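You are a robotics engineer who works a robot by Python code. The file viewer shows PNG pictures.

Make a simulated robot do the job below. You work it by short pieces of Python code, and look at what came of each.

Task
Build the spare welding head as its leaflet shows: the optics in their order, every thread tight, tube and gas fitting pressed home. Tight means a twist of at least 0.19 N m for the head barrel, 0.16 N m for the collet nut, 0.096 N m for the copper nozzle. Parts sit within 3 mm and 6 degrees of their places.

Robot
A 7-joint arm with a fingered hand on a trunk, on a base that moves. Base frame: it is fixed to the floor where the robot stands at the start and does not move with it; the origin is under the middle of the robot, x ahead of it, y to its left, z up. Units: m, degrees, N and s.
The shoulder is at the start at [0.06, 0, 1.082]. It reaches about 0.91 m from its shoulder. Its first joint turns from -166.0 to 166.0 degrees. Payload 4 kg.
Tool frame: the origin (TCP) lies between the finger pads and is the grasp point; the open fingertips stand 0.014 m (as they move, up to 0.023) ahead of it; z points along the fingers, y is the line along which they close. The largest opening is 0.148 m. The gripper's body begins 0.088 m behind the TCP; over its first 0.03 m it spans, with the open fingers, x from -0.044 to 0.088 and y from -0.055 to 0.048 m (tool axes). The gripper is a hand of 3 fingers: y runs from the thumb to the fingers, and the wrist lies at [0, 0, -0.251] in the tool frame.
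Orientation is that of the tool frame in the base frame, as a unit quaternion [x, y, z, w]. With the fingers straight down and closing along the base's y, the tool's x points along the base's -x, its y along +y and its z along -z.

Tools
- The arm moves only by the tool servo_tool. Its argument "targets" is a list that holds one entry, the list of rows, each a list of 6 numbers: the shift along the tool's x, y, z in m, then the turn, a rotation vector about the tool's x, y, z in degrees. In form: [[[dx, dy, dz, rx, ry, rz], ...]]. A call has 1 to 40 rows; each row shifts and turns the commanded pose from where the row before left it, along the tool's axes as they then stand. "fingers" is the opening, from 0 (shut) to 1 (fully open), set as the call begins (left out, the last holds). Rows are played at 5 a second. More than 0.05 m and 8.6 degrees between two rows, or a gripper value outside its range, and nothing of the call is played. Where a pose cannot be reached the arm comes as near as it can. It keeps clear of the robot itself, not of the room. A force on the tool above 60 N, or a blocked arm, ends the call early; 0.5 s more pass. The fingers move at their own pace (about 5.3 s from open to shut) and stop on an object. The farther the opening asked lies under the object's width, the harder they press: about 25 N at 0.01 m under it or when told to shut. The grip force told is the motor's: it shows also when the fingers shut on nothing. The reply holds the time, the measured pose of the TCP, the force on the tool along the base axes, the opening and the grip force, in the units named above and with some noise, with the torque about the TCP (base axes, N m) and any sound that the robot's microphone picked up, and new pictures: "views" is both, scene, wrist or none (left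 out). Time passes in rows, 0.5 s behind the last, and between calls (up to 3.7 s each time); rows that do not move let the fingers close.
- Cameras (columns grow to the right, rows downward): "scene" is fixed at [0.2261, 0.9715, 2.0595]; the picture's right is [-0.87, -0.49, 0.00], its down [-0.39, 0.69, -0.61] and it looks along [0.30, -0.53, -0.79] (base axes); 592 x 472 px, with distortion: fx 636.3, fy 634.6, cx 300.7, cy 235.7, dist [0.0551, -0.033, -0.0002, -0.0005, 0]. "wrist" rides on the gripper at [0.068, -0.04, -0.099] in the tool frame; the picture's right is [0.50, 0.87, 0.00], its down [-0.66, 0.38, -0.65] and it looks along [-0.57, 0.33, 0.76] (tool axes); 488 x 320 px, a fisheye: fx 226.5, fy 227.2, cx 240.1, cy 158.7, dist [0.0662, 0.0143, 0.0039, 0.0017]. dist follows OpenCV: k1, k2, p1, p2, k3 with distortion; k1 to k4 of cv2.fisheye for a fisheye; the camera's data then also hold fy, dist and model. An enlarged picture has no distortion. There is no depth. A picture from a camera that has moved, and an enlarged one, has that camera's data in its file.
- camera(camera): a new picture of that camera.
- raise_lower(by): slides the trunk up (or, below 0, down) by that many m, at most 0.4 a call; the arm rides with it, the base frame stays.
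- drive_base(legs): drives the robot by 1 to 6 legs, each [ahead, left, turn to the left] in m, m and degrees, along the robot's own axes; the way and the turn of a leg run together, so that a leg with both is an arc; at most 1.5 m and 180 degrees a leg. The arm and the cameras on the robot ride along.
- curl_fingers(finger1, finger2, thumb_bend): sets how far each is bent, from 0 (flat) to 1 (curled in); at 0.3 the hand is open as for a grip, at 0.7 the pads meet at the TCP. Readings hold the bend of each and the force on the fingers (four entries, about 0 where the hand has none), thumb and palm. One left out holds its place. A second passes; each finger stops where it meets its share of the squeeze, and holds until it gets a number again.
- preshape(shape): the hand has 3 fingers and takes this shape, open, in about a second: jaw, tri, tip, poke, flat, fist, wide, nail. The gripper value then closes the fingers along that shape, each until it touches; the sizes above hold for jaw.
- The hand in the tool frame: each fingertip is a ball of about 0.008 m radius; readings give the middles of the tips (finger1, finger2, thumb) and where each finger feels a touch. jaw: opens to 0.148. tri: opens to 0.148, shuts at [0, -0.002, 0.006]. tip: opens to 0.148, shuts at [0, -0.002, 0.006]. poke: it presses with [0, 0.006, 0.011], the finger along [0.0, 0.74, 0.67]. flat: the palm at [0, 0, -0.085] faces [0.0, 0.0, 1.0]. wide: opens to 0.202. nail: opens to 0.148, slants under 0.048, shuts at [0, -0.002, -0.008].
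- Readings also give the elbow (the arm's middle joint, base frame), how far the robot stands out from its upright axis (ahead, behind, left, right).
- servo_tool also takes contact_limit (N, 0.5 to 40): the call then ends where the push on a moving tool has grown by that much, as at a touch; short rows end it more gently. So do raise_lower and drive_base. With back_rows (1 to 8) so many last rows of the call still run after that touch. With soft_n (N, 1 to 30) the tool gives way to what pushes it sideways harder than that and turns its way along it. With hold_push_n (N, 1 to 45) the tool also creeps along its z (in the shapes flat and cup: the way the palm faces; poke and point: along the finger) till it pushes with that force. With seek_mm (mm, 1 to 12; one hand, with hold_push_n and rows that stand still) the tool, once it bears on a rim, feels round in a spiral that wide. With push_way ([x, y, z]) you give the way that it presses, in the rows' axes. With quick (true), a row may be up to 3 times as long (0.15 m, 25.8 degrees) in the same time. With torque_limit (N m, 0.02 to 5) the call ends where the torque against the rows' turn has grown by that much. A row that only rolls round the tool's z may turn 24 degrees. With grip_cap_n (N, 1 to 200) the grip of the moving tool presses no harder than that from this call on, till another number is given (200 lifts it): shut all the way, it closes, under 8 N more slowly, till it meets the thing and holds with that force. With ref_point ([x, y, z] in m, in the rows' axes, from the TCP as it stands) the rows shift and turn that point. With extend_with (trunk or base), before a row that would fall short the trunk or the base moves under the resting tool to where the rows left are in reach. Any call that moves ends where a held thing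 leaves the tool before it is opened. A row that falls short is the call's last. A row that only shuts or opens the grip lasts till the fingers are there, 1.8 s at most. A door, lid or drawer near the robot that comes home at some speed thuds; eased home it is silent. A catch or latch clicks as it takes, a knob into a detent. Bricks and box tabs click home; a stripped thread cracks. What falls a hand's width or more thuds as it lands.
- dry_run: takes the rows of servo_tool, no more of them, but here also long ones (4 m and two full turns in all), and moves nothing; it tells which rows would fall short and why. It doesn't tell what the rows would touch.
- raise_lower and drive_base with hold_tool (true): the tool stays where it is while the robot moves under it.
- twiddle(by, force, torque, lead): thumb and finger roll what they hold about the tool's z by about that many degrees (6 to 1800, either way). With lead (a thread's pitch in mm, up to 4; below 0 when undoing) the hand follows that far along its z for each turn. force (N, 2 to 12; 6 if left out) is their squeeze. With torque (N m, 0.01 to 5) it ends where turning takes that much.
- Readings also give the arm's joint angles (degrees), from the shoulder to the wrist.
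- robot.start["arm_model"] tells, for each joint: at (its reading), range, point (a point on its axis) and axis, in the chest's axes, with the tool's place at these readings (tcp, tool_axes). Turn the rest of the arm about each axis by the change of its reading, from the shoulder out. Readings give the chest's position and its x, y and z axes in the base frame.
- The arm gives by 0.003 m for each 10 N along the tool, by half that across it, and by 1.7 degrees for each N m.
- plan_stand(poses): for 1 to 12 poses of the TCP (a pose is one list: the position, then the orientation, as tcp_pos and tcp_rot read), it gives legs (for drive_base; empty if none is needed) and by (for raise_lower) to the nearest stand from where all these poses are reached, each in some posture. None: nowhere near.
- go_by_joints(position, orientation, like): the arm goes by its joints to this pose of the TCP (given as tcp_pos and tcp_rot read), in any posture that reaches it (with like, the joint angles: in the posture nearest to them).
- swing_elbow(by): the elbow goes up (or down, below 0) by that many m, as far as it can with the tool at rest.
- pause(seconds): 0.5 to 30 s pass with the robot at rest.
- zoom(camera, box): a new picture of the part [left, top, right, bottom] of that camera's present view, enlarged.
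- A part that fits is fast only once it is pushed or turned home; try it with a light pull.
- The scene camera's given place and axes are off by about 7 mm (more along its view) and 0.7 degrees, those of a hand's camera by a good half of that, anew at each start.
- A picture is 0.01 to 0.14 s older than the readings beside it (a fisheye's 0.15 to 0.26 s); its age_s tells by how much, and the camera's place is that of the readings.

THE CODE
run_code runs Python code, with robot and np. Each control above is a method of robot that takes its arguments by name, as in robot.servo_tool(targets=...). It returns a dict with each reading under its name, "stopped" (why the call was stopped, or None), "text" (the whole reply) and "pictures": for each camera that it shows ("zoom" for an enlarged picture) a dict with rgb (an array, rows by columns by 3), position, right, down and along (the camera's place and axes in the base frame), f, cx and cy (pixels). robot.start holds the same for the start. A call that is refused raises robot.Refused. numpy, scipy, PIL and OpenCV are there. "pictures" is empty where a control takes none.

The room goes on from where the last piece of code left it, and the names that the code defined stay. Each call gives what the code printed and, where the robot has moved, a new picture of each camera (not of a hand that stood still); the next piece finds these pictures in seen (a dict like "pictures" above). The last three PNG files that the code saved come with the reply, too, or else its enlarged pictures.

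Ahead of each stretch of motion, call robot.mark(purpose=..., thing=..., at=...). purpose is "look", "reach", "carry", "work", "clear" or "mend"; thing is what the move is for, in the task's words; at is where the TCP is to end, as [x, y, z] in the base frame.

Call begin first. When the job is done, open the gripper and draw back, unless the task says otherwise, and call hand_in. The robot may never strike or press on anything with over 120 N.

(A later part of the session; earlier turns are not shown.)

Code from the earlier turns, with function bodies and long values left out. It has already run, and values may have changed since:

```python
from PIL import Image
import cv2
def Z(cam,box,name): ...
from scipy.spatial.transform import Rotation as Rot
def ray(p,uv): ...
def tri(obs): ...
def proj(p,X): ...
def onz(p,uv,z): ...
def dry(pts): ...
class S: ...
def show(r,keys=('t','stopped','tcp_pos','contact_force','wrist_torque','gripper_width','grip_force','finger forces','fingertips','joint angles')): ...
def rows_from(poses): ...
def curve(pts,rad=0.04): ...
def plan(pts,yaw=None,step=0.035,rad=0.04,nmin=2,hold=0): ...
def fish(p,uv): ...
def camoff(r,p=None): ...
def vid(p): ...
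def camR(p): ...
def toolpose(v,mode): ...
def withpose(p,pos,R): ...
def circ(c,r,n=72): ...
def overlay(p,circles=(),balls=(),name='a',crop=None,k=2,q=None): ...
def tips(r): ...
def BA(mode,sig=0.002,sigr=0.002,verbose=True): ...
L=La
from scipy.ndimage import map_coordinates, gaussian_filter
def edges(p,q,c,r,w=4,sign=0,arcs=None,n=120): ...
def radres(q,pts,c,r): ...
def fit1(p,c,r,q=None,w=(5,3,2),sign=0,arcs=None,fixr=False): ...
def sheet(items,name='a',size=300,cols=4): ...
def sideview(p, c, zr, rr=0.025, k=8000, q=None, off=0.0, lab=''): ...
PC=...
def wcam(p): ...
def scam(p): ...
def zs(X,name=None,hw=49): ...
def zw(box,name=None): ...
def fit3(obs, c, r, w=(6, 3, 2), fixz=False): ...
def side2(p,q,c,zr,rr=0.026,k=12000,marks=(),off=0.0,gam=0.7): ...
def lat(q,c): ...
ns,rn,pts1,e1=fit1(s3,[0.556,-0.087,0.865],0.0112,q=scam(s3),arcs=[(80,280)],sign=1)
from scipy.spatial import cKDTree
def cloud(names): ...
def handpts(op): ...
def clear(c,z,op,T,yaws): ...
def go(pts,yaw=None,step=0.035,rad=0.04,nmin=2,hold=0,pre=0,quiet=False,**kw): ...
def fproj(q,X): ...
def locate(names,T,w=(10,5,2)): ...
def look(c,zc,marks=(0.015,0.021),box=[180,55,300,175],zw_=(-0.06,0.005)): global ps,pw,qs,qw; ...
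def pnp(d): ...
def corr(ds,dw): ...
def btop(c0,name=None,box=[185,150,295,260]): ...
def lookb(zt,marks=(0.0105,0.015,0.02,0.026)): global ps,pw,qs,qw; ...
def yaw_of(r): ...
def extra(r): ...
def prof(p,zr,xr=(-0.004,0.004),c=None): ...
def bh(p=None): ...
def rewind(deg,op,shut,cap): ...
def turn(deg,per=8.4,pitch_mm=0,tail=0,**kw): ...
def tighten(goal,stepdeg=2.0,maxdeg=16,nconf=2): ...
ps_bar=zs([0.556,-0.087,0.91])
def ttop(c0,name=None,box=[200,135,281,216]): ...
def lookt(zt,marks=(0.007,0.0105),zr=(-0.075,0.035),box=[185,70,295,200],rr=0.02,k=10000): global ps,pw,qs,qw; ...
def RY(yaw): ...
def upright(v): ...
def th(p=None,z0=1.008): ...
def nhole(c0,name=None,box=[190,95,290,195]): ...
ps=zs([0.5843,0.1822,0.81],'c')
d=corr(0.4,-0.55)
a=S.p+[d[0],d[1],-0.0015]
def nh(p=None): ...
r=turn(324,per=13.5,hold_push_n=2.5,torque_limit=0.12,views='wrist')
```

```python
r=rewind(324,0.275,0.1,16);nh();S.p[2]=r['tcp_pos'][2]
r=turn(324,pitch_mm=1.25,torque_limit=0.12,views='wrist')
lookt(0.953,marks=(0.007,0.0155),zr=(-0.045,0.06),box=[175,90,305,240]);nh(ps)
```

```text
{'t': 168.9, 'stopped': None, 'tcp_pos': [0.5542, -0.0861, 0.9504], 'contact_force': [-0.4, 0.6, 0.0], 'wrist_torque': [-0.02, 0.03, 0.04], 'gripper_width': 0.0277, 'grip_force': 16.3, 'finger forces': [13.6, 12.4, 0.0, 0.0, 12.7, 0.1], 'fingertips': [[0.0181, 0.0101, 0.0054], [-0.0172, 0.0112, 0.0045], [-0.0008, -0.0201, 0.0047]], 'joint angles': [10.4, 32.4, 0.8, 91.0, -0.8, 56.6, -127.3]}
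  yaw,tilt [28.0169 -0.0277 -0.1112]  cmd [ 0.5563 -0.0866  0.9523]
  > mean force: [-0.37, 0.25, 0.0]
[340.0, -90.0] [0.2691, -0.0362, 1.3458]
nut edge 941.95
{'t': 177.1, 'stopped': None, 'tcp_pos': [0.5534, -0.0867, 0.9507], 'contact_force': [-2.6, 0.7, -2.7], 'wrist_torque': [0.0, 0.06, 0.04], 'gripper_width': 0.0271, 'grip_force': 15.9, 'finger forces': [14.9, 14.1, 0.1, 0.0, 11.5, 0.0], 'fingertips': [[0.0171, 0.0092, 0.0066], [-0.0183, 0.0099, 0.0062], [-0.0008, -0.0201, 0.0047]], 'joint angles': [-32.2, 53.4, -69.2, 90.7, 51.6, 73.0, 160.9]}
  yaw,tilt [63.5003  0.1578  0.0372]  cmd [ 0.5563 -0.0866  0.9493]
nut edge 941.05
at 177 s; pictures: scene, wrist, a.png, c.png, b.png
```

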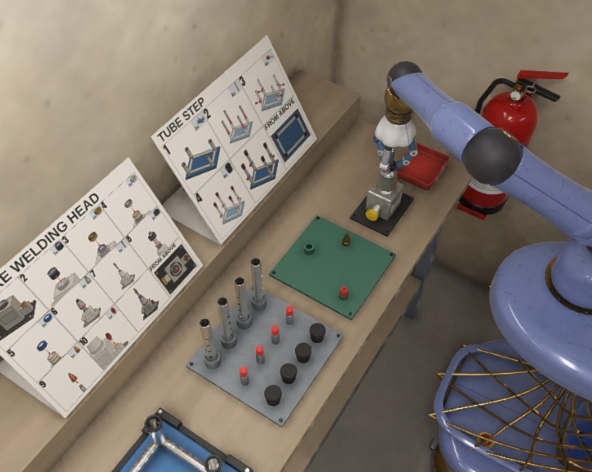

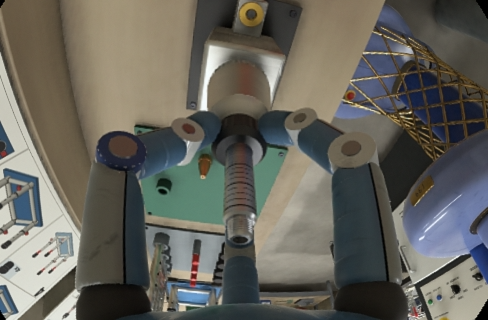

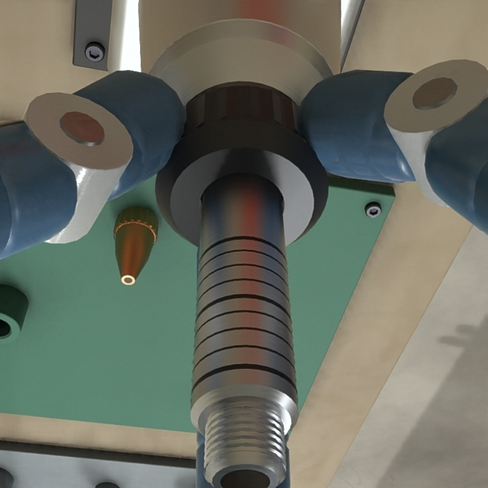

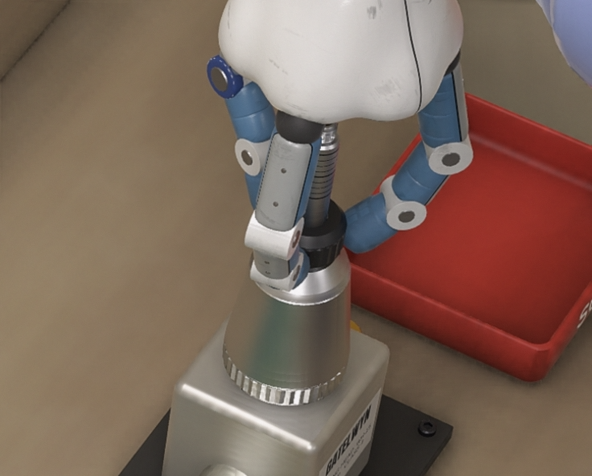

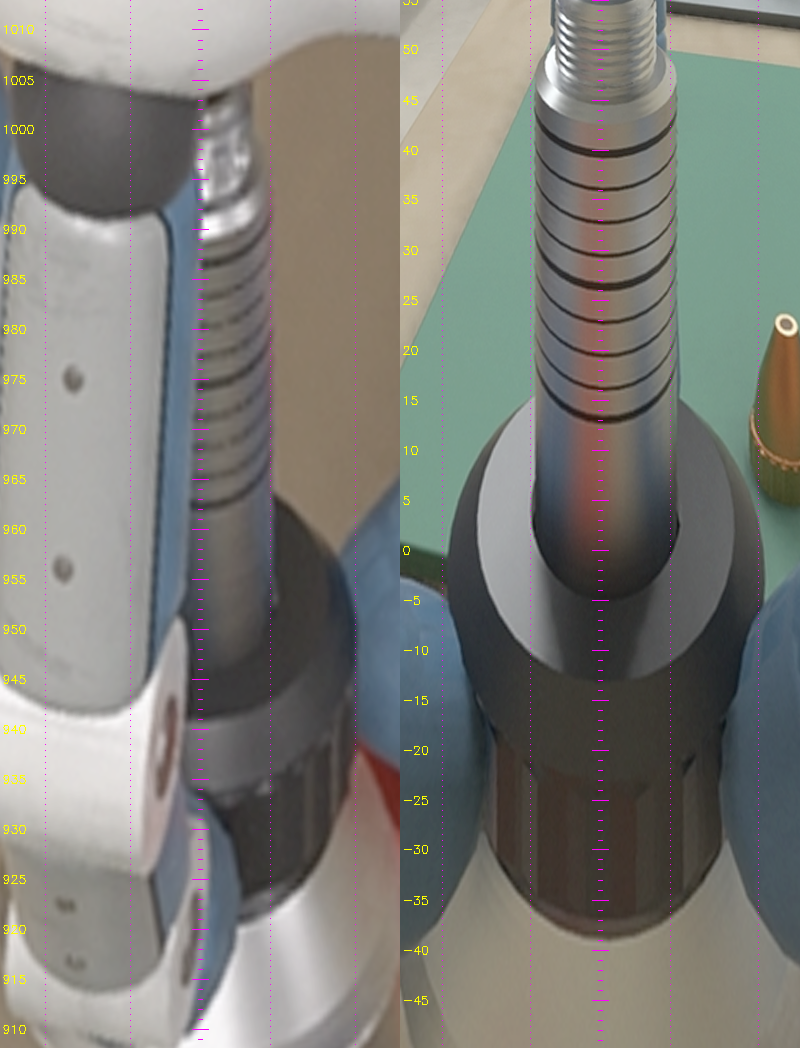

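```python
r=rewind(324,0.275,0.1,16);nh();S.p[2]=r['tcp_pos'][2]
r=turn(324,pitch_mm=1.25,torque_limit=0.12,views='wrist')
lookt(0.953,marks=(0.007,0.0155),zr=(-0.045,0.06),box=[175,90,305,240]);nh(ps)
```

```text
{'t': 184.3, 'stopped': None, 'tcp_pos': [0.5553, -0.0874, 0.9505], 'contact_force': [0.5, -1.9, 0.0], 'wrist_torque': [-0.01, -0.01, -0.02], 'gripper_width': 0.0289, 'grip_force': 16.2, 'finger forces': [12.2, 13.1, 0.0, 0.0, 13.0, 0.1], 'fingertips': [[0.0187, 0.0095, 0.0052], [-0.0187, 0.01, 0.0046], [-0.0002, -0.0188, 0.0053]], 'joint angles': [10.9, 32.4, 1.3, 90.8, -1.0, 56.8, -126.8]}
  yaw,tilt [27.5443  0.1113 -0.0273]  cmd [ 0.5563 -0.0866  0.9493]
  > mean force: [0.18, -0.63, 0.13]
[340.0, -90.0] [0.2676, -0.0403, 1.3489]
nut edge 940.95
{'t': 192.5, 'stopped': None, 'tcp_pos': [0.5555, -0.087, 0.9502], 'contact_force': [1.2, -2.1, -1.4], 'wrist_torque': [-0.02, 0.06, 0.05], 'gripper_width': 0.0277, 'grip_force': 16.3, 'finger forces': [13.4, 13.0, 0.1, 0.0, 12.3, 0.0], 'fingertips': [[0.0187, 0.0095, 0.0052], [-0.018, 0.01, 0.0052], [0.0002, -0.0202, 0.0053]], 'joint angles': [-32.1, 52.7, -68.5, 90.9, 50.8, 72.3, 161.4]}
  yaw,tilt [63.5007  0.1346 -0.2181]  cmd [ 0.5563 -0.0866  0.9494]
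nut edge 940.05
at 192 s; pictures: scene, wrist, a.png, c.png, b.png
```

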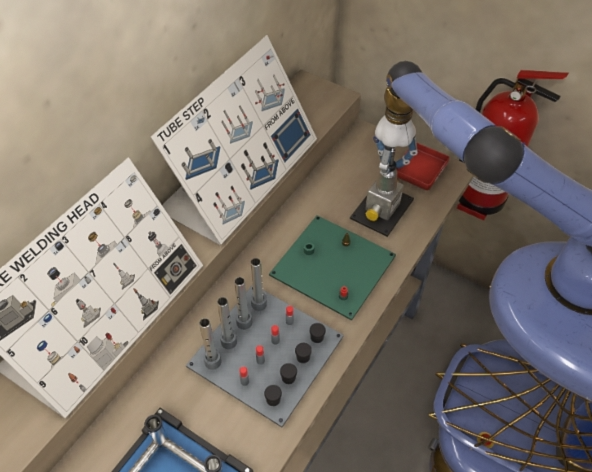

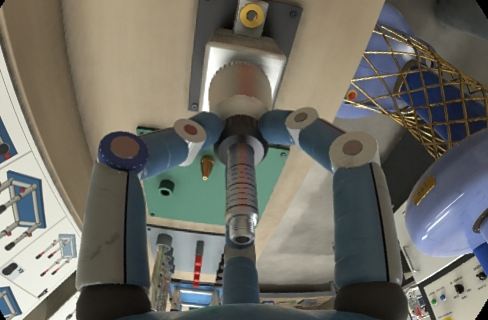

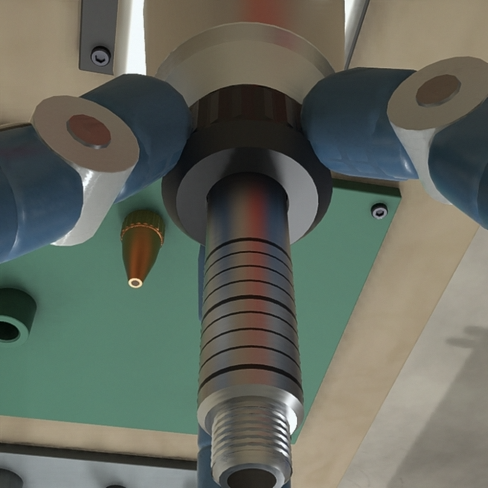

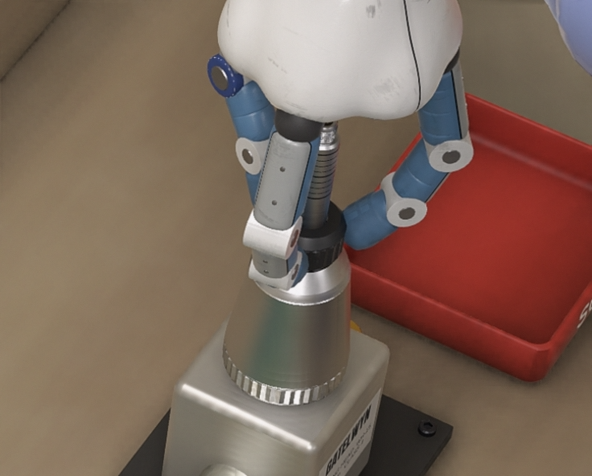

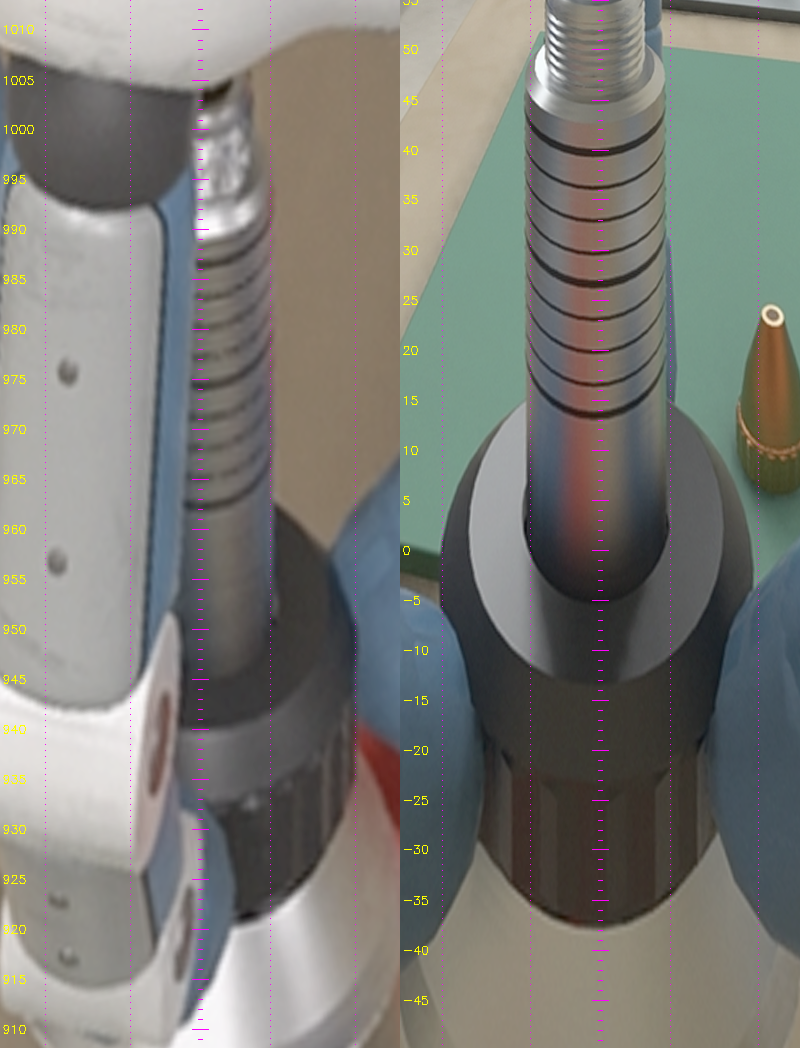

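```python
r=rewind(280,0.275,0.1,16);nh();S.p[2]=r['tcp_pos'][2]
r=turn(266,per=7,pitch_mm=1.0,torque_limit=0.12,views='wrist')
lookt(0.953,marks=(0.007,0.0155),zr=(-0.045,0.06),box=[175,90,305,240]);nh(ps)
```

```text
{'t': 198.3, 'stopped': None, 'tcp_pos': [0.5551, -0.0868, 0.9496], 'contact_force': [-0.2, 2.6, -0.1], 'wrist_torque': [0.05, -0.01, 0.01], 'gripper_width': 0.0301, 'grip_force': 16.0, 'finger forces': [13.3, 13.1, 0.0, 0.0, 10.6, 0.0], 'fingertips': [[0.0181, 0.0099, 0.0055], [-0.0171, 0.0103, 0.004], [0.0003, -0.0201, 0.0038]], 'joint angles': [2.9, 32.6, -9.8, 91.2, 6.3, 56.6, -88.4]}
  yaw,tilt [-16.2117  -0.2269  -0.0323]  cmd [ 0.5563 -0.0866  0.9494]
  > mean force: [-0.13, 0.9, 0.33]
[300.0, -130.0] [0.2705, -0.0144, 1.3459]
nut edge 940.15
{'t': 201.9, 'stopped': 'stopped in row 15: the torque grew by the amount asked; the commanded pose is now the measured one', 'tcp_pos': [0.555, -0.0867, 0.9492], 'contact_force': [-0.5, 0.5, 0.6], 'wrist_torque': [-0.03, -0.01, 0.14], 'gripper_width': 0.0304, 'grip_force': 15.7, 'finger forces': [13.9, 14.4, 0.1, 0.1, 12.2, 0.0], 'fingertips': [[0.0192, 0.0086, 0.0052], [-0.0166, 0.0103, 0.005], [0.0003, -0.0201, 0.0038]], 'joint angles': [-12.0, 36.2, -31.5, 90.8, 21.2, 59.2, 0.1]}
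  yaw,tilt [-115.5762    0.097    -0.0611]  cmd [ 0.5563 -0.0866  0.9492]
  > stopped in row 15: the torque grew by the amount asked; the commanded pose is now the measured one
nut edge 939.8
at 202 s; pictures: scene, wrist, a.png, c.png, b.png
```

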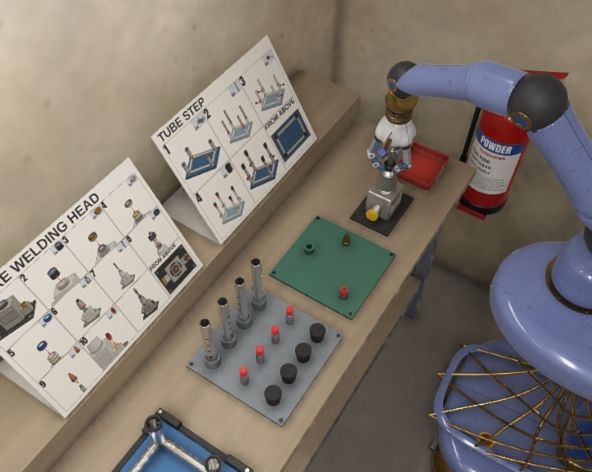

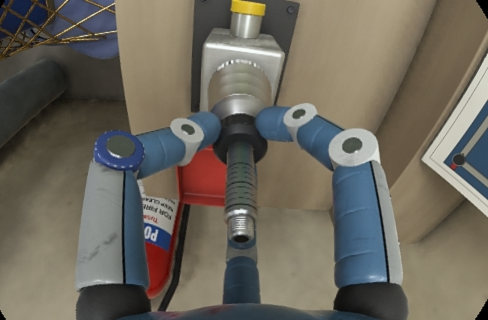

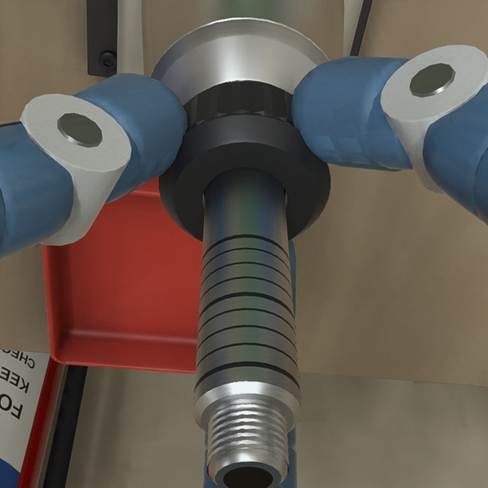

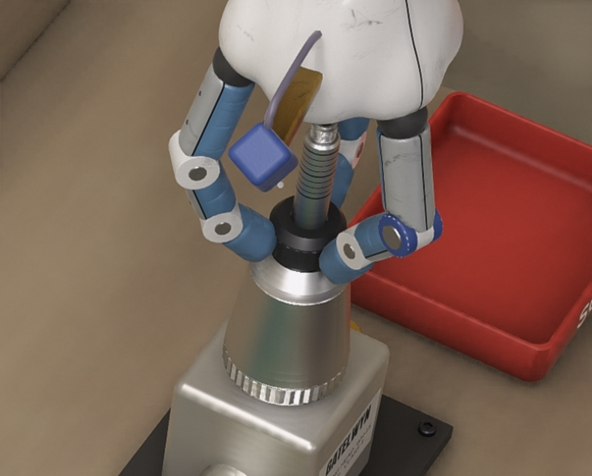

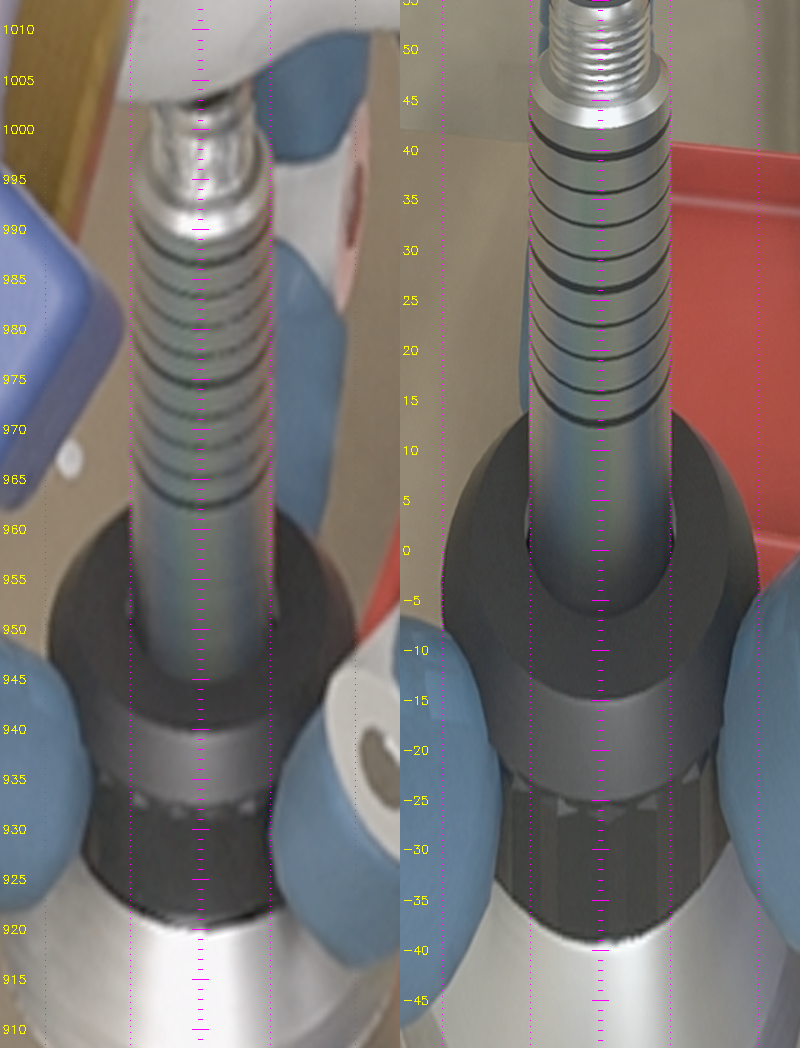

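```python
S.p[:2]=[0.5555,-0.0867]
k0=zw([200,95,281,160])
r=tighten(0.24,2.0,14)
k1=zw([200,95,281,160]);Image.fromarray((255*(np.hstack([k0['rgb'],k1['rgb']])/255.)**0.6).astype(np.uint8)).save('a.png');nh()
```

```text
2.0 -117.2 torque [0.01, -0.02, 0.18] F [3.2, 1.9, 0.6] 0.0304 [14.8, 13.1, 0.0, 0.0, 10.1, 0.0]
4.0 -119.3 torque [0.01, -0.02, 0.21] F [-0.1, 2.0, 0.0] 0.0306 [14.9, 13.2, 0.1, 0.1, 10.6, 0.1]
6.0 -121.2 torque [0.04, -0.01, 0.16] F [0.4, 2.8, -0.3] 0.0305 [15.8, 13.3, 0.0, 0.1, 9.8, 0.1]
8.0 -123.4 torque [0.02, -0.04, 0.18] F [1.3, 2.1, -0.5] 0.0308 [13.2, 11.9, 0.0, 0.0, 11.6, 0.0]
10.0 -125.4 torque [0.02, -0.03, 0.11] F [0.0, 0.1, 0.4] 0.0308 [13.8, 10.9, 0.1, 0.0, 12.2, 0.0]
12.0 -127.5 torque [0.02, -0.04, 0.08] F [-0.9, -1.5, -0.7] 0.0306 [14.1, 10.4, 0.0, 0.0, 12.8, 0.0]
14.0 -129.3 torque [0.05, 0.02, 0.1] F [0.4, -2.1, -1.1] 0.0306 [14.3, 10.5, 0.0, 0.0, 12.7, 0.1]
nut edge 939.8
at 206 s; pictures: scene, wrist, a.png
```

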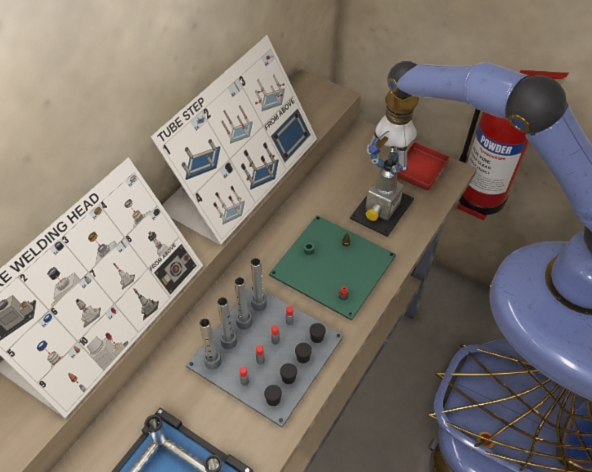

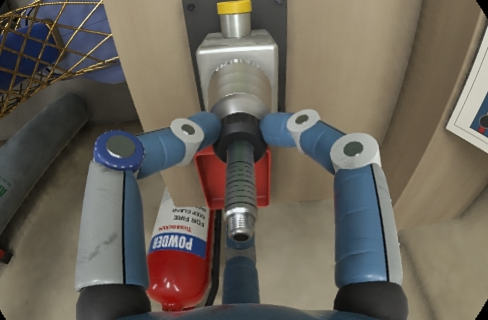

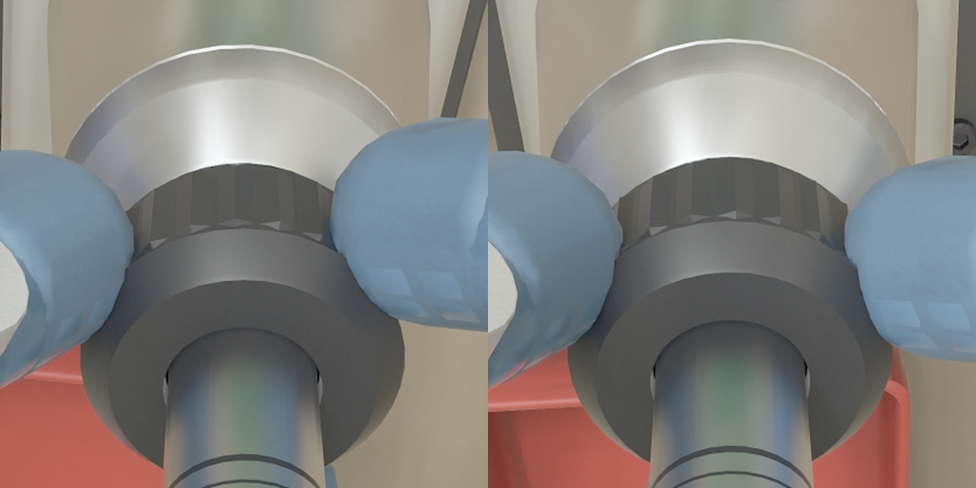

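```python
print(r['text']);ps_old=ps
ps=zs([0.556,-0.087,0.938],'c')
Image.fromarray(np.hstack([side2(p,scam(p),ns,(0.91,0.97),rr=0.03,k=10000,gam=0.5) for p in (ps_old,ps)])).save('b.png')
def unwrap(p,q,c,rr,zr,k=20000,ar=(-70,70)):
    v=q['position'][:2]-np.array(c[:2]);a0=np.degrees(np.arctan2(v[1],v[0]));A,Zz=np.meshgrid(np.radians(a0+np.arange(*ar,0.125)),np.arange(zr[1],zr[0],-1/k))
    U=proj(q,np.dstack([c[0]+rr*np.cos(A),c[1]+rr*np.sin(A),Zz])).astype(np.float32);return cv2.remap(p['rgb'],U[...,0],U[...,1],cv2.INTER_CUBIC)
ims=[np.clip(unwrap(p,scam(p),ns,0.0155,(0.934,0.95),k=10000)*2.2,0,255).astype(np.uint8) for p in (ps_old,ps)]+[unwrap(p,scam(p),ns,0.026,(0.865,0.879),k=10000) for p in (ps_bar,ps_old,ps)]
Image.fromarray(np.vstack(ims)).save('a.png')
```

```text
t: 206.3
tcp_pos: [0.5525, -0.0869, 0.9489]
tcp_rot: [0.904, 0.428, 0.001, 0.001]
contact_force: [0.4, -2.1, -1.1]
wrist_torque: [0.05, 0.02, 0.1]
gripper_width: 0.0306
grip_force: 16.1
shape: jaw
bend: [0.64, 0.64, 0.62]
finger forces: [14.3, 10.5, 0.0, 0.0, 12.7, 0.1]
fingertips: [[0.0176, 0.0113, 0.0047], [-0.0173, 0.0102, 0.0039], [0.0003, -0.0201, 0.0038]]
touch: [[0.0125, 0.0082, 0.0046], [-0.0119, 0.0075, 0.0039], [0.0, -0.0151, 0.0035]]
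joint angles: [-14.0, 36.6, -34.4, 91.2, 23.1, 59.2, 12.3]
elbow: [0.2837, 0.0339, 1.3367]
joints allow a turn about the tool's z of: [180.0, -240.0]
trunk travel left (down, up): [-0.52, 0.07]
robot x, y, heading: [-0.0004, 0.0014, 0.1]
stands out: [0.616, 0.285, 0.326, 0.261]
chest position: [0.0005, -0.0009, 1.0838]
chest axes: [[1.0, -0.0001, -0.0003], [0.0001, 1.0, 0.0001], [0.0003, -0.0001, 1.0]]
at 206 s; pictures: c.png, b.png, a.png
```

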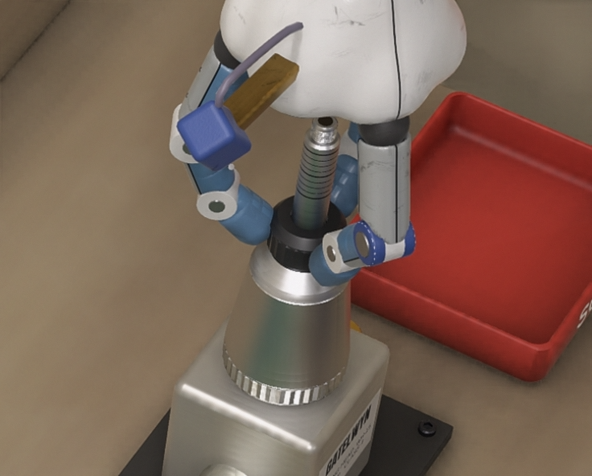

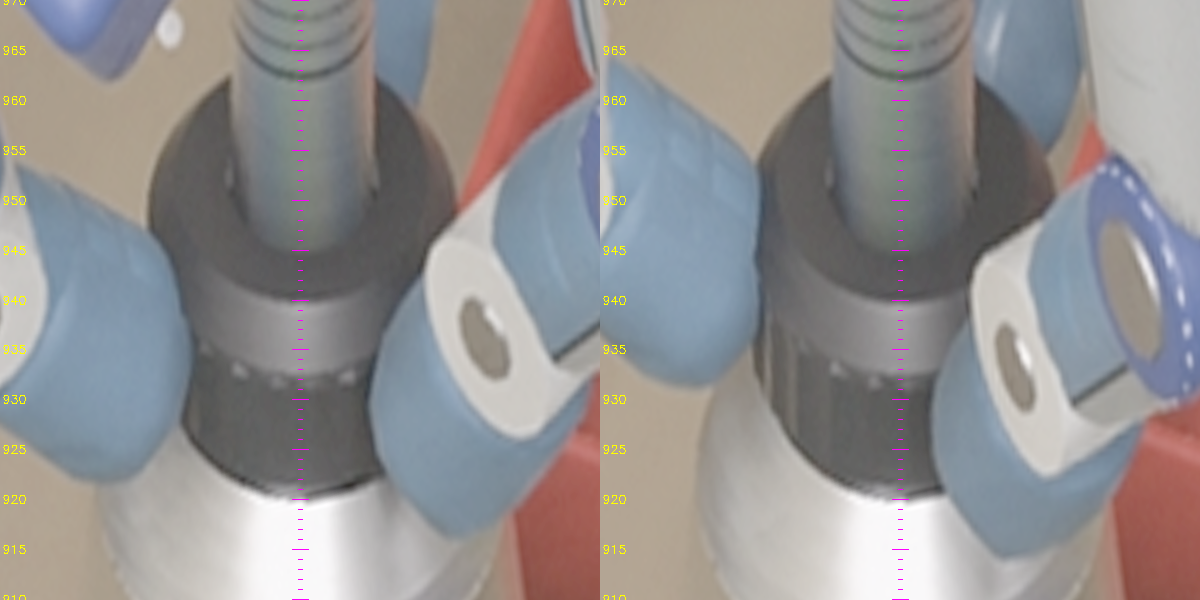

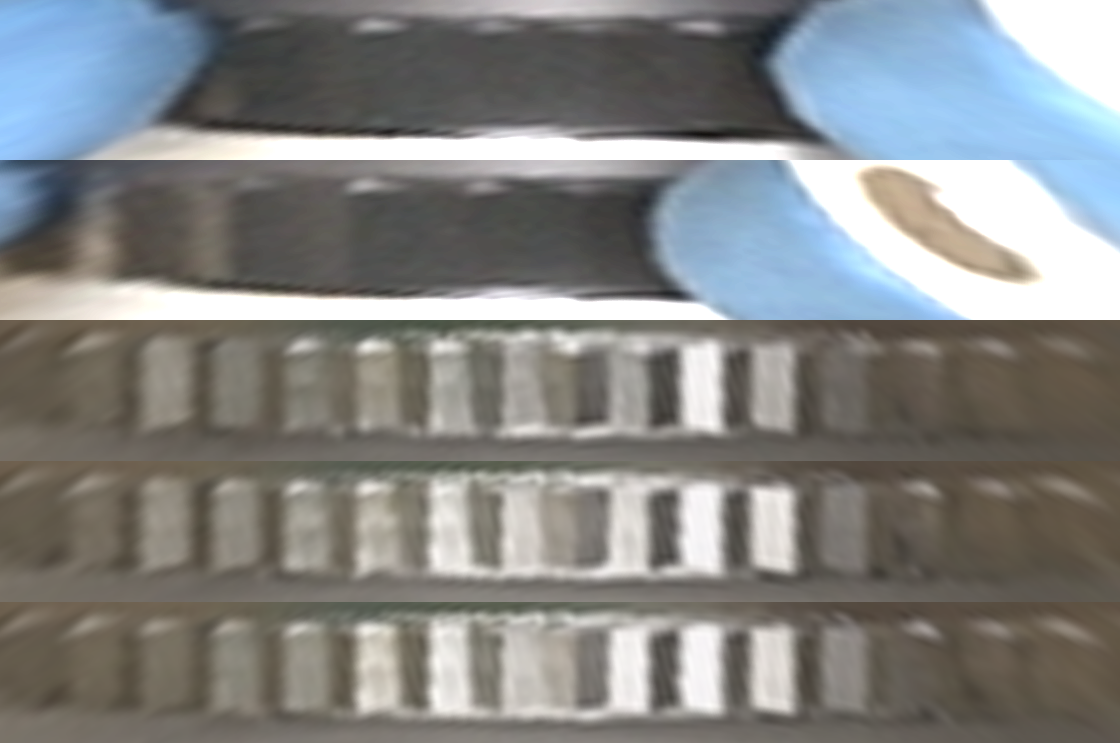

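```python
def knurl(rr=0.0155,zr=(0.934,0.95),zc=0.938,gain=2.2):
    p=zs([0.556,-0.087,zc]);return np.clip(unwrap(p,scam(p),ns,rr,zr,k=7000)*gain,0,255).astype(np.uint8)
r=robot.servo_tool(targets=[[[0]*6]],fingers=0.0,grip_cap_n=200);show(r);extra(r)
K=[knurl()];W=[zw([200,95,281,160])['rgb'][130:290,100:390]]
for i in range(4):
    r=robot.servo_tool(targets=[[[0,0,0,0,0,2.5]]]);S.R=S.R*Rot.from_rotvec([0,0,2.5],degrees=True)
    print(round(yaw_of(r),1),r['wrist_torque'],r['contact_force'],r['gripper_width'],r['finger forces'],r['fingertips']);extra(r)
    K.append(knurl());W.append(zw([200,95,281,160])['rgb'][130:290,100:390])
    if r['wrist_torque'][2]>=0.24 or 'heard' in r['text']: break
print([robot.pause(seconds=0.5)['wrist_torque'][2] for _ in range(2)])
Image.fromarray(np.vstack(K)).save('a.png');Image.fromarray(cv2.resize((255*(np.vstack(W)/255.)**0.55).astype(np.uint8),None,fx=2,fy=1.3)).save('b.png')
```

```text
{'t': 206.7, 'stopped': None, 'tcp_pos': [0.5524, -0.0871, 0.9491], 'contact_force': [0.7, -3.5, 0.6], 'wrist_torque': [0.04, -0.05, 0.08], 'gripper_width': 0.0304, 'grip_force': 25.5, 'finger forces': [20.2, 17.8, 0.0, 0.0, 19.0, 0.0], 'fingertips': [[0.0168, 0.0097, 0.0051], [-0.0164, 0.0099, 0.0037], [0.0003, -0.0201, 0.0038]], 'joint angles': [-14.1, 36.6, -34.4, 91.2, 23.1, 59.3, 12.6]}
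  yaw,tilt [-129.6892   -0.1037    0.0487]  cmd [ 0.5555 -0.0867  0.9492]
  > mean force: [0.59, -2.25, 0.46]
-132.4 [0.02, 0.0, 0.12] [-0.9, -4.2, 0.5] 0.0304 [20.9, 18.3, 0.0, 0.0, 21.0, 0.0] [[0.0182, 0.0106, 0.006], [-0.0164, 0.0099, 0.0037], [0.0003, -0.0201, 0.0038]]
-134.6 [0.03, 0.0, 0.14] [-1.3, -4.1, 0.3] 0.0304 [21.0, 18.7, 0.0, 0.1, 22.1, 0.0] [[0.0179, 0.0087, 0.0046], [-0.0153, 0.0118, 0.0036], [0.0003, -0.0201, 0.0038]]
-136.9 [0.02, 0.0, 0.21] [0.6, -3.9, 0.4] 0.0304 [21.7, 18.3, 0.0, 0.1, 22.4, 0.0] [[0.0186, 0.008, 0.0056], [-0.0153, 0.0118, 0.0036], [0.0003, -0.0201, 0.0038]]
-139.1 [-0.01, -0.03, 0.25] [2.1, -4.1, -0.3] 0.0305 [22.0, 19.8, 0.0, 0.0, 22.1, 0.0] [[0.0183, 0.009, 0.0054], [-0.0153, 0.0118, 0.0036], [0.0003, -0.0201, 0.0038]]
[0.22, 0.2]
at 210 s; pictures: scene, wrist, a.png, b.png
```

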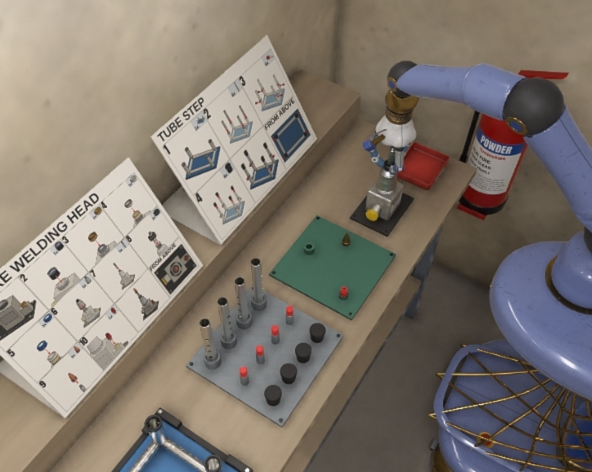

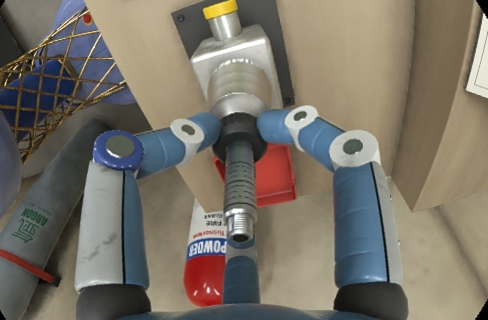

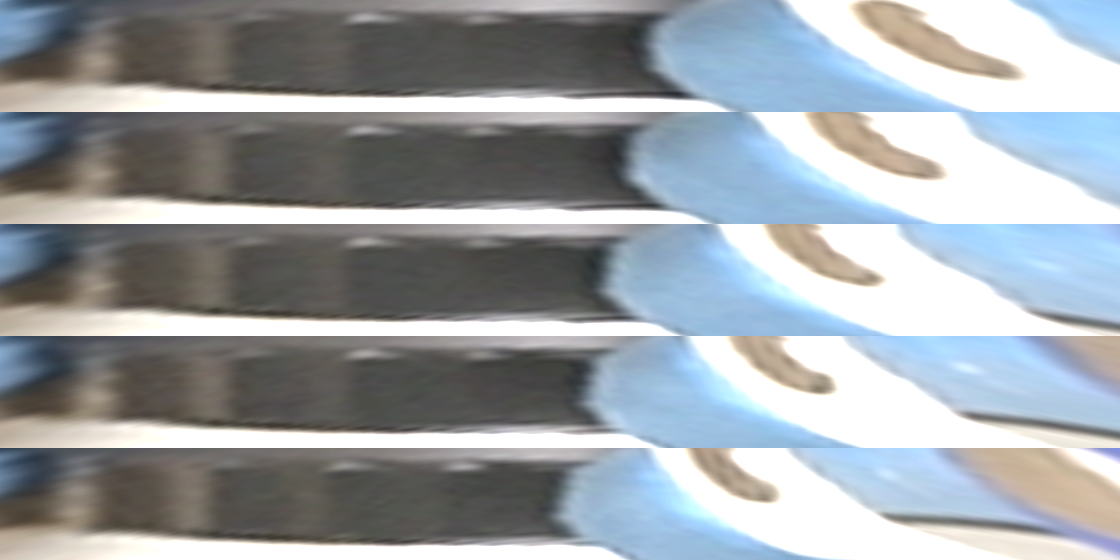

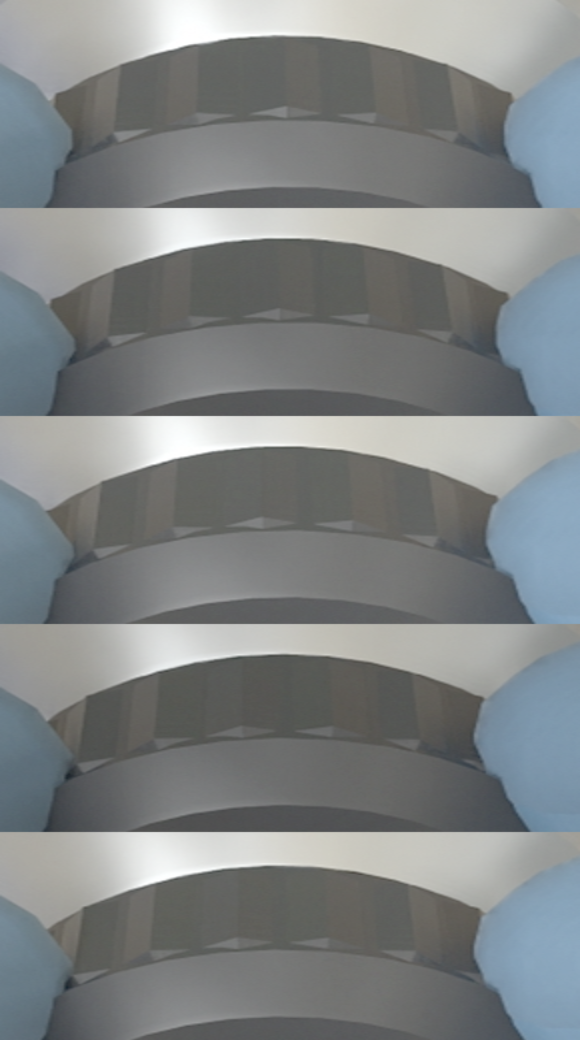

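```python
r=robot.servo_tool(targets=[[[0,0,0,0,0,2.5]]]);S.R=S.R*Rot.from_rotvec([0,0,2.5],degrees=True);show(r);extra(r)
K.append(knurl());print([robot.pause(seconds=0.5)['wrist_torque'][2] for _ in range(2)])
Image.fromarray(np.vstack(K[-3:])).save('a.png')
left=['fit','holder'];print(clear(PC['noz'],0.803,0.03,cKDTree(cloud(left)),range(-60,61,12)))
```

```text
{'t': 210.6, 'stopped': None, 'tcp_pos': [0.5544, -0.086, 0.9506], 'contact_force': [0.7, -3.1, 0.0], 'wrist_torque': [-0.03, -0.03, 0.29], 'gripper_width': 0.0313, 'grip_force': 25.3, 'finger forces': [21.0, 20.5, 0.1, 0.0, 22.6, 0.1], 'fingertips': [[0.0183, 0.009, 0.0054], [-0.0173, 0.0091, 0.0043], [0.0003, -0.0201, 0.0038]], 'joint angles': [-15.4, 37.5, -36.8, 90.9, 25.0, 60.1, 23.2]}
  yaw,tilt [-141.5715    0.146     0.0705]  cmd [ 0.5555 -0.0867  0.9492]
[0.25, 0.28]
{-60: 51.2, -48: 59.5, -36: 53.6, -24: 45.7, -12: 38.8, 0: 34.0, 12: 31.9, 24: 33.0, 36: 37.2, 48: 43.5, 60: 51.2}
at 212 s; pictures: scene, wrist, a.png
```

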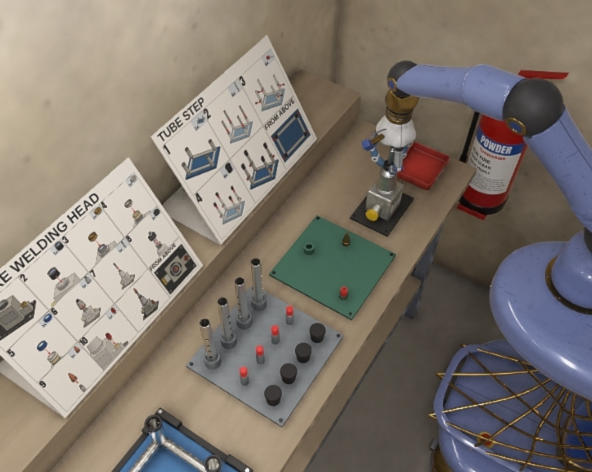

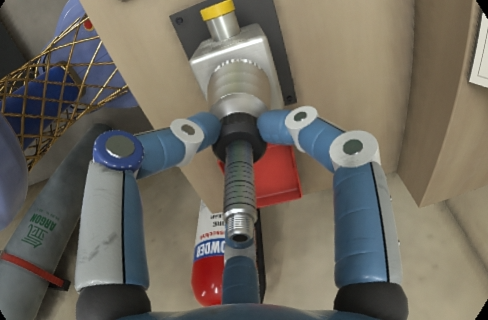

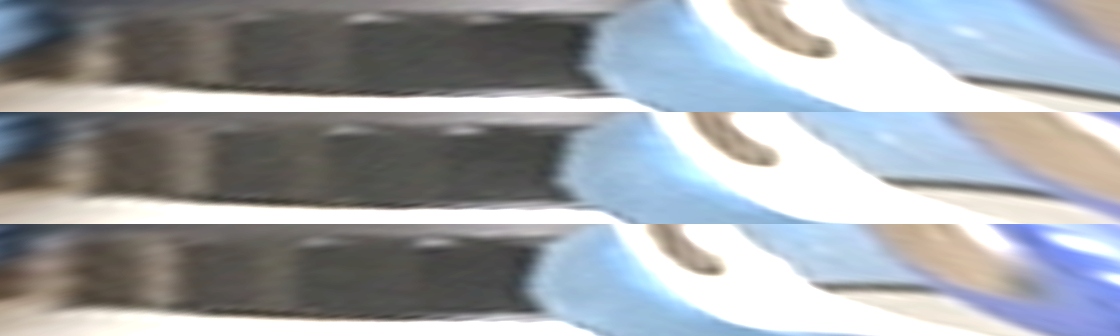

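```python
robot.mark(purpose='clear',thing='collet nut',at=[0.555,-0.087,0.95])
r=robot.servo_tool(targets=[[[0]*6]],fingers=0.275);show(r)
S.p=np.array(r['tcp_pos'])+[0.0005,0,0.0005];S.R=RY(yaw_of(r))
robot.mark(purpose='reach',thing='copper nozzle',at=[0.583,0.066,0.803])
r=go([[S.p[0],S.p[1],1.06],[0.583,0.0665,1.04],[0.583,0.0665,0.85]],yaw=28,rad=0.035,hold=2,views='wrist')
ps=zs([0.5847,0.067,0.84],'b')
```

```text
{'t': 213.3, 'stopped': None, 'tcp_pos': [0.5544, -0.0858, 0.9508], 'contact_force': [-0.5, -0.6, -0.2], 'wrist_torque': [0.03, 0.02, -0.02], 'gripper_width': 0.0402, 'grip_force': 0.1, 'finger forces': [0.1, 0.0, 0.1, 0.0, 0.0, 0.0], 'fingertips': [[0.0245, 0.0137, 0.0056], [-0.0237, 0.0136, 0.0064], [0.0, -0.0282, 0.0061]], 'joint angles': [-15.5, 37.6, -36.9, 90.8, 25.1, 60.2, 23.8]}
  yaw,tilt [-142.2964    0.037     0.1085]  cmd [ 0.5555 -0.0867  0.9492]
{'t': 219.6, 'stopped': None, 'tcp_pos': [0.582, 0.0635, 0.8506], 'contact_force': [-0.2, 0.5, -0.2], 'wrist_torque': [-0.03, -0.01, -0.01], 'gripper_width': 0.0406, 'grip_force': 0.0, 'finger forces': [0.0, 0.1, 0.1, 0.0, 0.1, 0.0], 'fingertips': [[0.0257, 0.0142, 0.0066], [-0.0237, 0.0136, 0.0064], [0.0, -0.0282, 0.0061]], 'joint angles': [-6.6, 45.4, 0.6, 87.7, -0.3, 47.1, -111.0]}
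  yaw,tilt [28.2391  0.1391  0.0832]  cmd [0.583  0.0665 0.85  ]
  > mean force: [0.49, -0.21, -0.01]
at 220 s; pictures: scene, wrist, b.png
```

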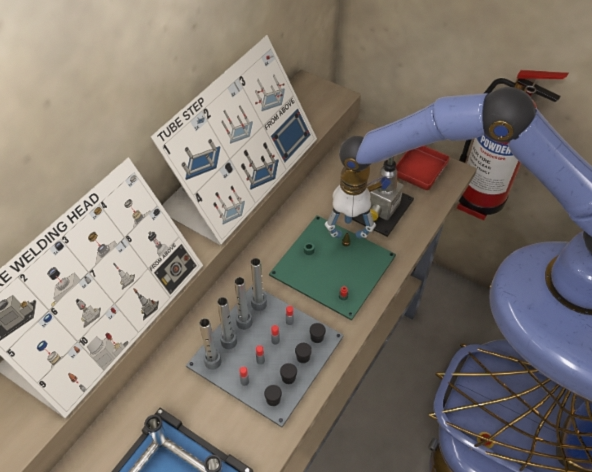

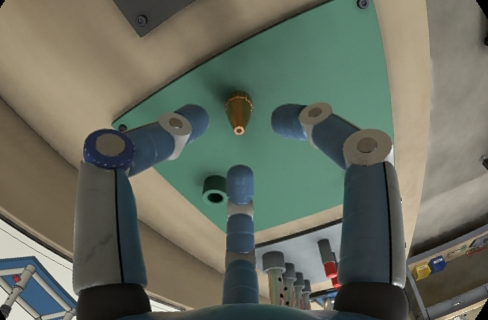

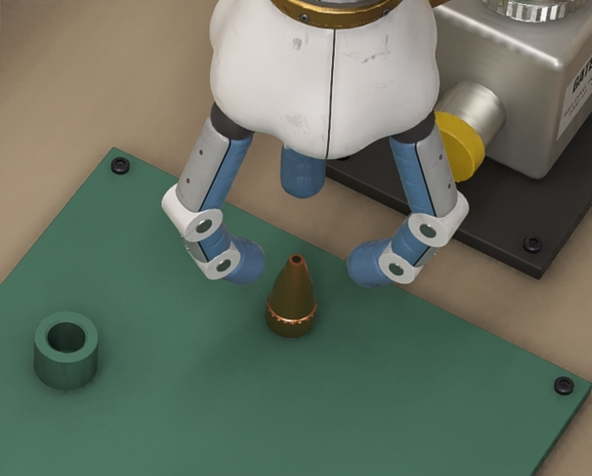

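```python
L['P3']=L['P2']+L['P4']-L['P1']
T=pnp({'A':(121.5,128),'B':(362,3.5),'P3':(141.5,19.5),'noz':(239.5,130.5)})
d=np.array([0.5850,0.0669,0.8024])-T;print(d)
assert np.abs(d[:2]).max()<0.004 and -0.051<d[2]<-0.043
a=S.p+[d[0],d[1],-0.012]
r=go([a,S.p+d],step=0.007,rad=0.006,contact_limit=3.5,fingers=0.2)
def ztip(c0,name=None,box=[190,105,290,205]):
    p=zw(box);q=wcam(p)
    if name: overlay(p,[(c0,0.003),(np.array(c0)-[0,0,0.04],0.0105)],[],name,q=q,k=2)
ztip([0,0,0.0263],'a')
```

```text
pnp [0.5839 0.0657 0.8491] [ 1.1  0.4  0.1 -1.2 -0.8  1.3  0.2 -0.5]
[ 0.0011  0.0012 -0.0467]
{'t': 222.1, 'stopped': None, 'tcp_pos': [0.5832, 0.0662, 0.8039], 'contact_force': [0.3, -0.1, 1.5], 'wrist_torque': [-0.01, -0.02, 0.01], 'gripper_width': 0.0304, 'grip_force': 0.0, 'finger forces': [0.0, 0.1, 0.1, 0.0, 0.5, 0.0], 'fingertips': [[0.019, 0.0116, 0.0049], [-0.0202, 0.0113, 0.0062], [-0.0003, -0.0229, 0.0063]], 'joint angles': [-6.6, 50.7, 0.9, 87.2, -0.8, 42.3, -110.4]}
  yaw,tilt [28.2391  0.1391  0.0832]  cmd [0.5841 0.0677 0.8033]
at 222 s; pictures: scene, wrist, a.png
```

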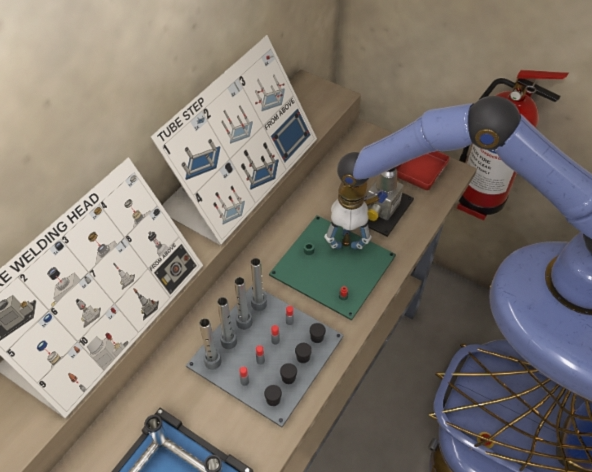

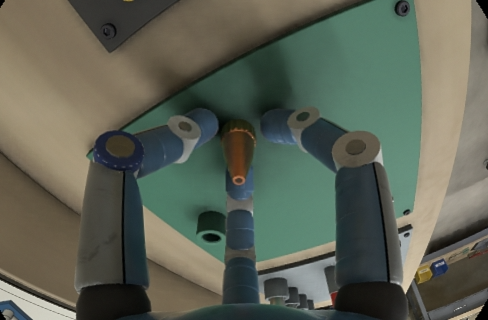

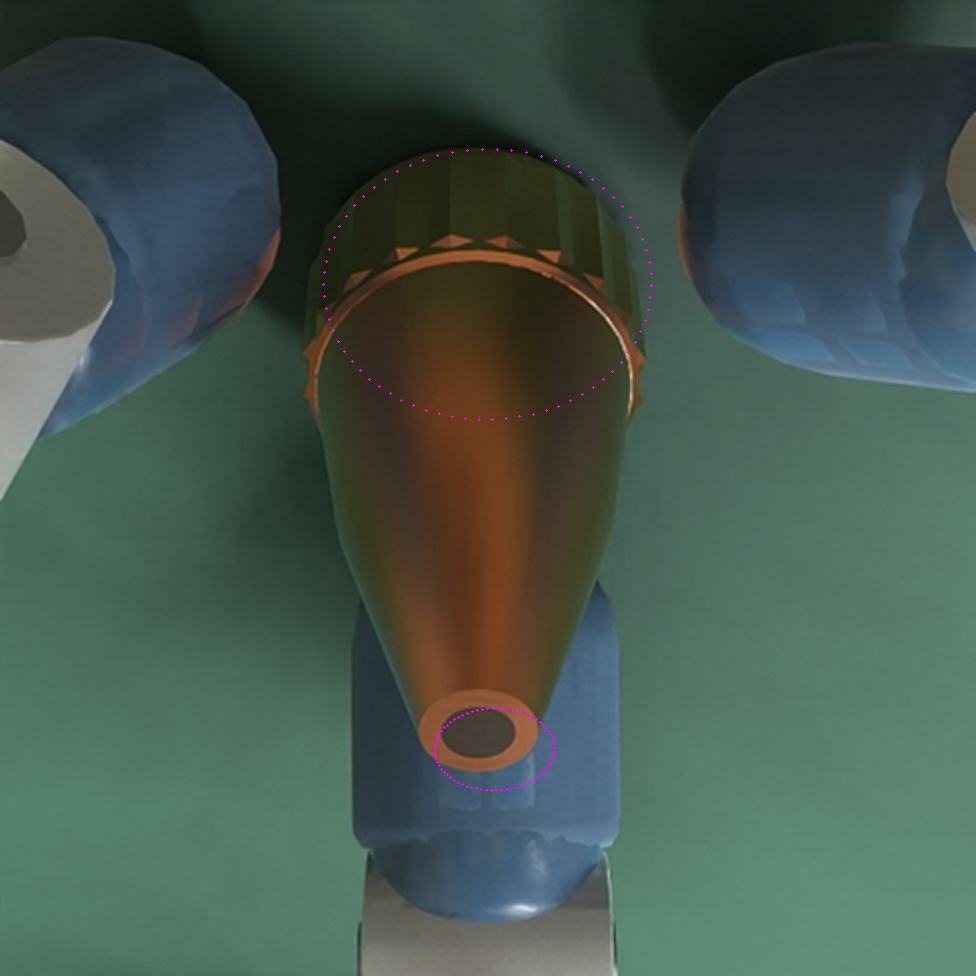

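```python
r=robot.servo_tool(targets=[[[0]*6]*2],fingers=0.0,grip_cap_n=12);show(r)
pg=zw([190,105,290,205]);assert 0.015<r['gripper_width']<0.022
robot.mark(purpose='carry',thing='copper nozzle',at=[0.555,-0.087,1.013])
r=go([[S.p[0],S.p[1],1.047],[0.5558,-0.0862,1.047],[0.5558,-0.0862,1.028]],yaw=28,rad=0.06,hold=3,views='wrist')
lookt(1.027,marks=(0.007,0.0103),zr=(-0.055,0.04),box=[185,70,295,200])
```

```text
{'t': 223.6, 'stopped': None, 'tcp_pos': [0.5832, 0.0663, 0.8037], 'contact_force': [-0.1, 0.1, 0.5], 'wrist_torque': [0.0, -0.04, 0.02], 'gripper_width': 0.0172, 'grip_force': 9.0, 'finger forces': [6.9, 7.3, 0.0, 0.0, 7.5, 0.1], 'fingertips': [[0.0143, 0.0086, 0.0052], [-0.0143, 0.0091, 0.0059], [0.0001, -0.015, 0.0052]], 'joint angles': [-6.6, 50.7, 0.9, 87.2, -0.8, 42.2, -110.4]}
  yaw,tilt [28.2391  0.1391  0.0832]  cmd [0.5841 0.0677 0.8033]
{'t': 227.3, 'stopped': None, 'tcp_pos': [0.5546, -0.0874, 1.0288], 'contact_force': [-0.5, 0.0, -0.4], 'wrist_torque': [0.0, 0.01, 0.02], 'gripper_width': 0.0177, 'grip_force': 12.1, 'finger forces': [9.5, 10.2, 0.0, 0.0, 10.4, 0.0], 'fingertips': [[0.0143, 0.0086, 0.0052], [-0.0147, 0.0079, 0.0054], [0.0001, -0.015, 0.0052]], 'joint angles': [9.3, 27.9, -1.2, 83.9, 0.8, 68.4, -128.8]}
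  yaw,tilt [28.2391  0.1391  0.0832]  cmd [ 0.5558 -0.0862  1.028 ]
  > mean force: [0.07, 0.5, -0.59]
at 227 s; pictures: scene, wrist, a.png, c.png, b.png
```

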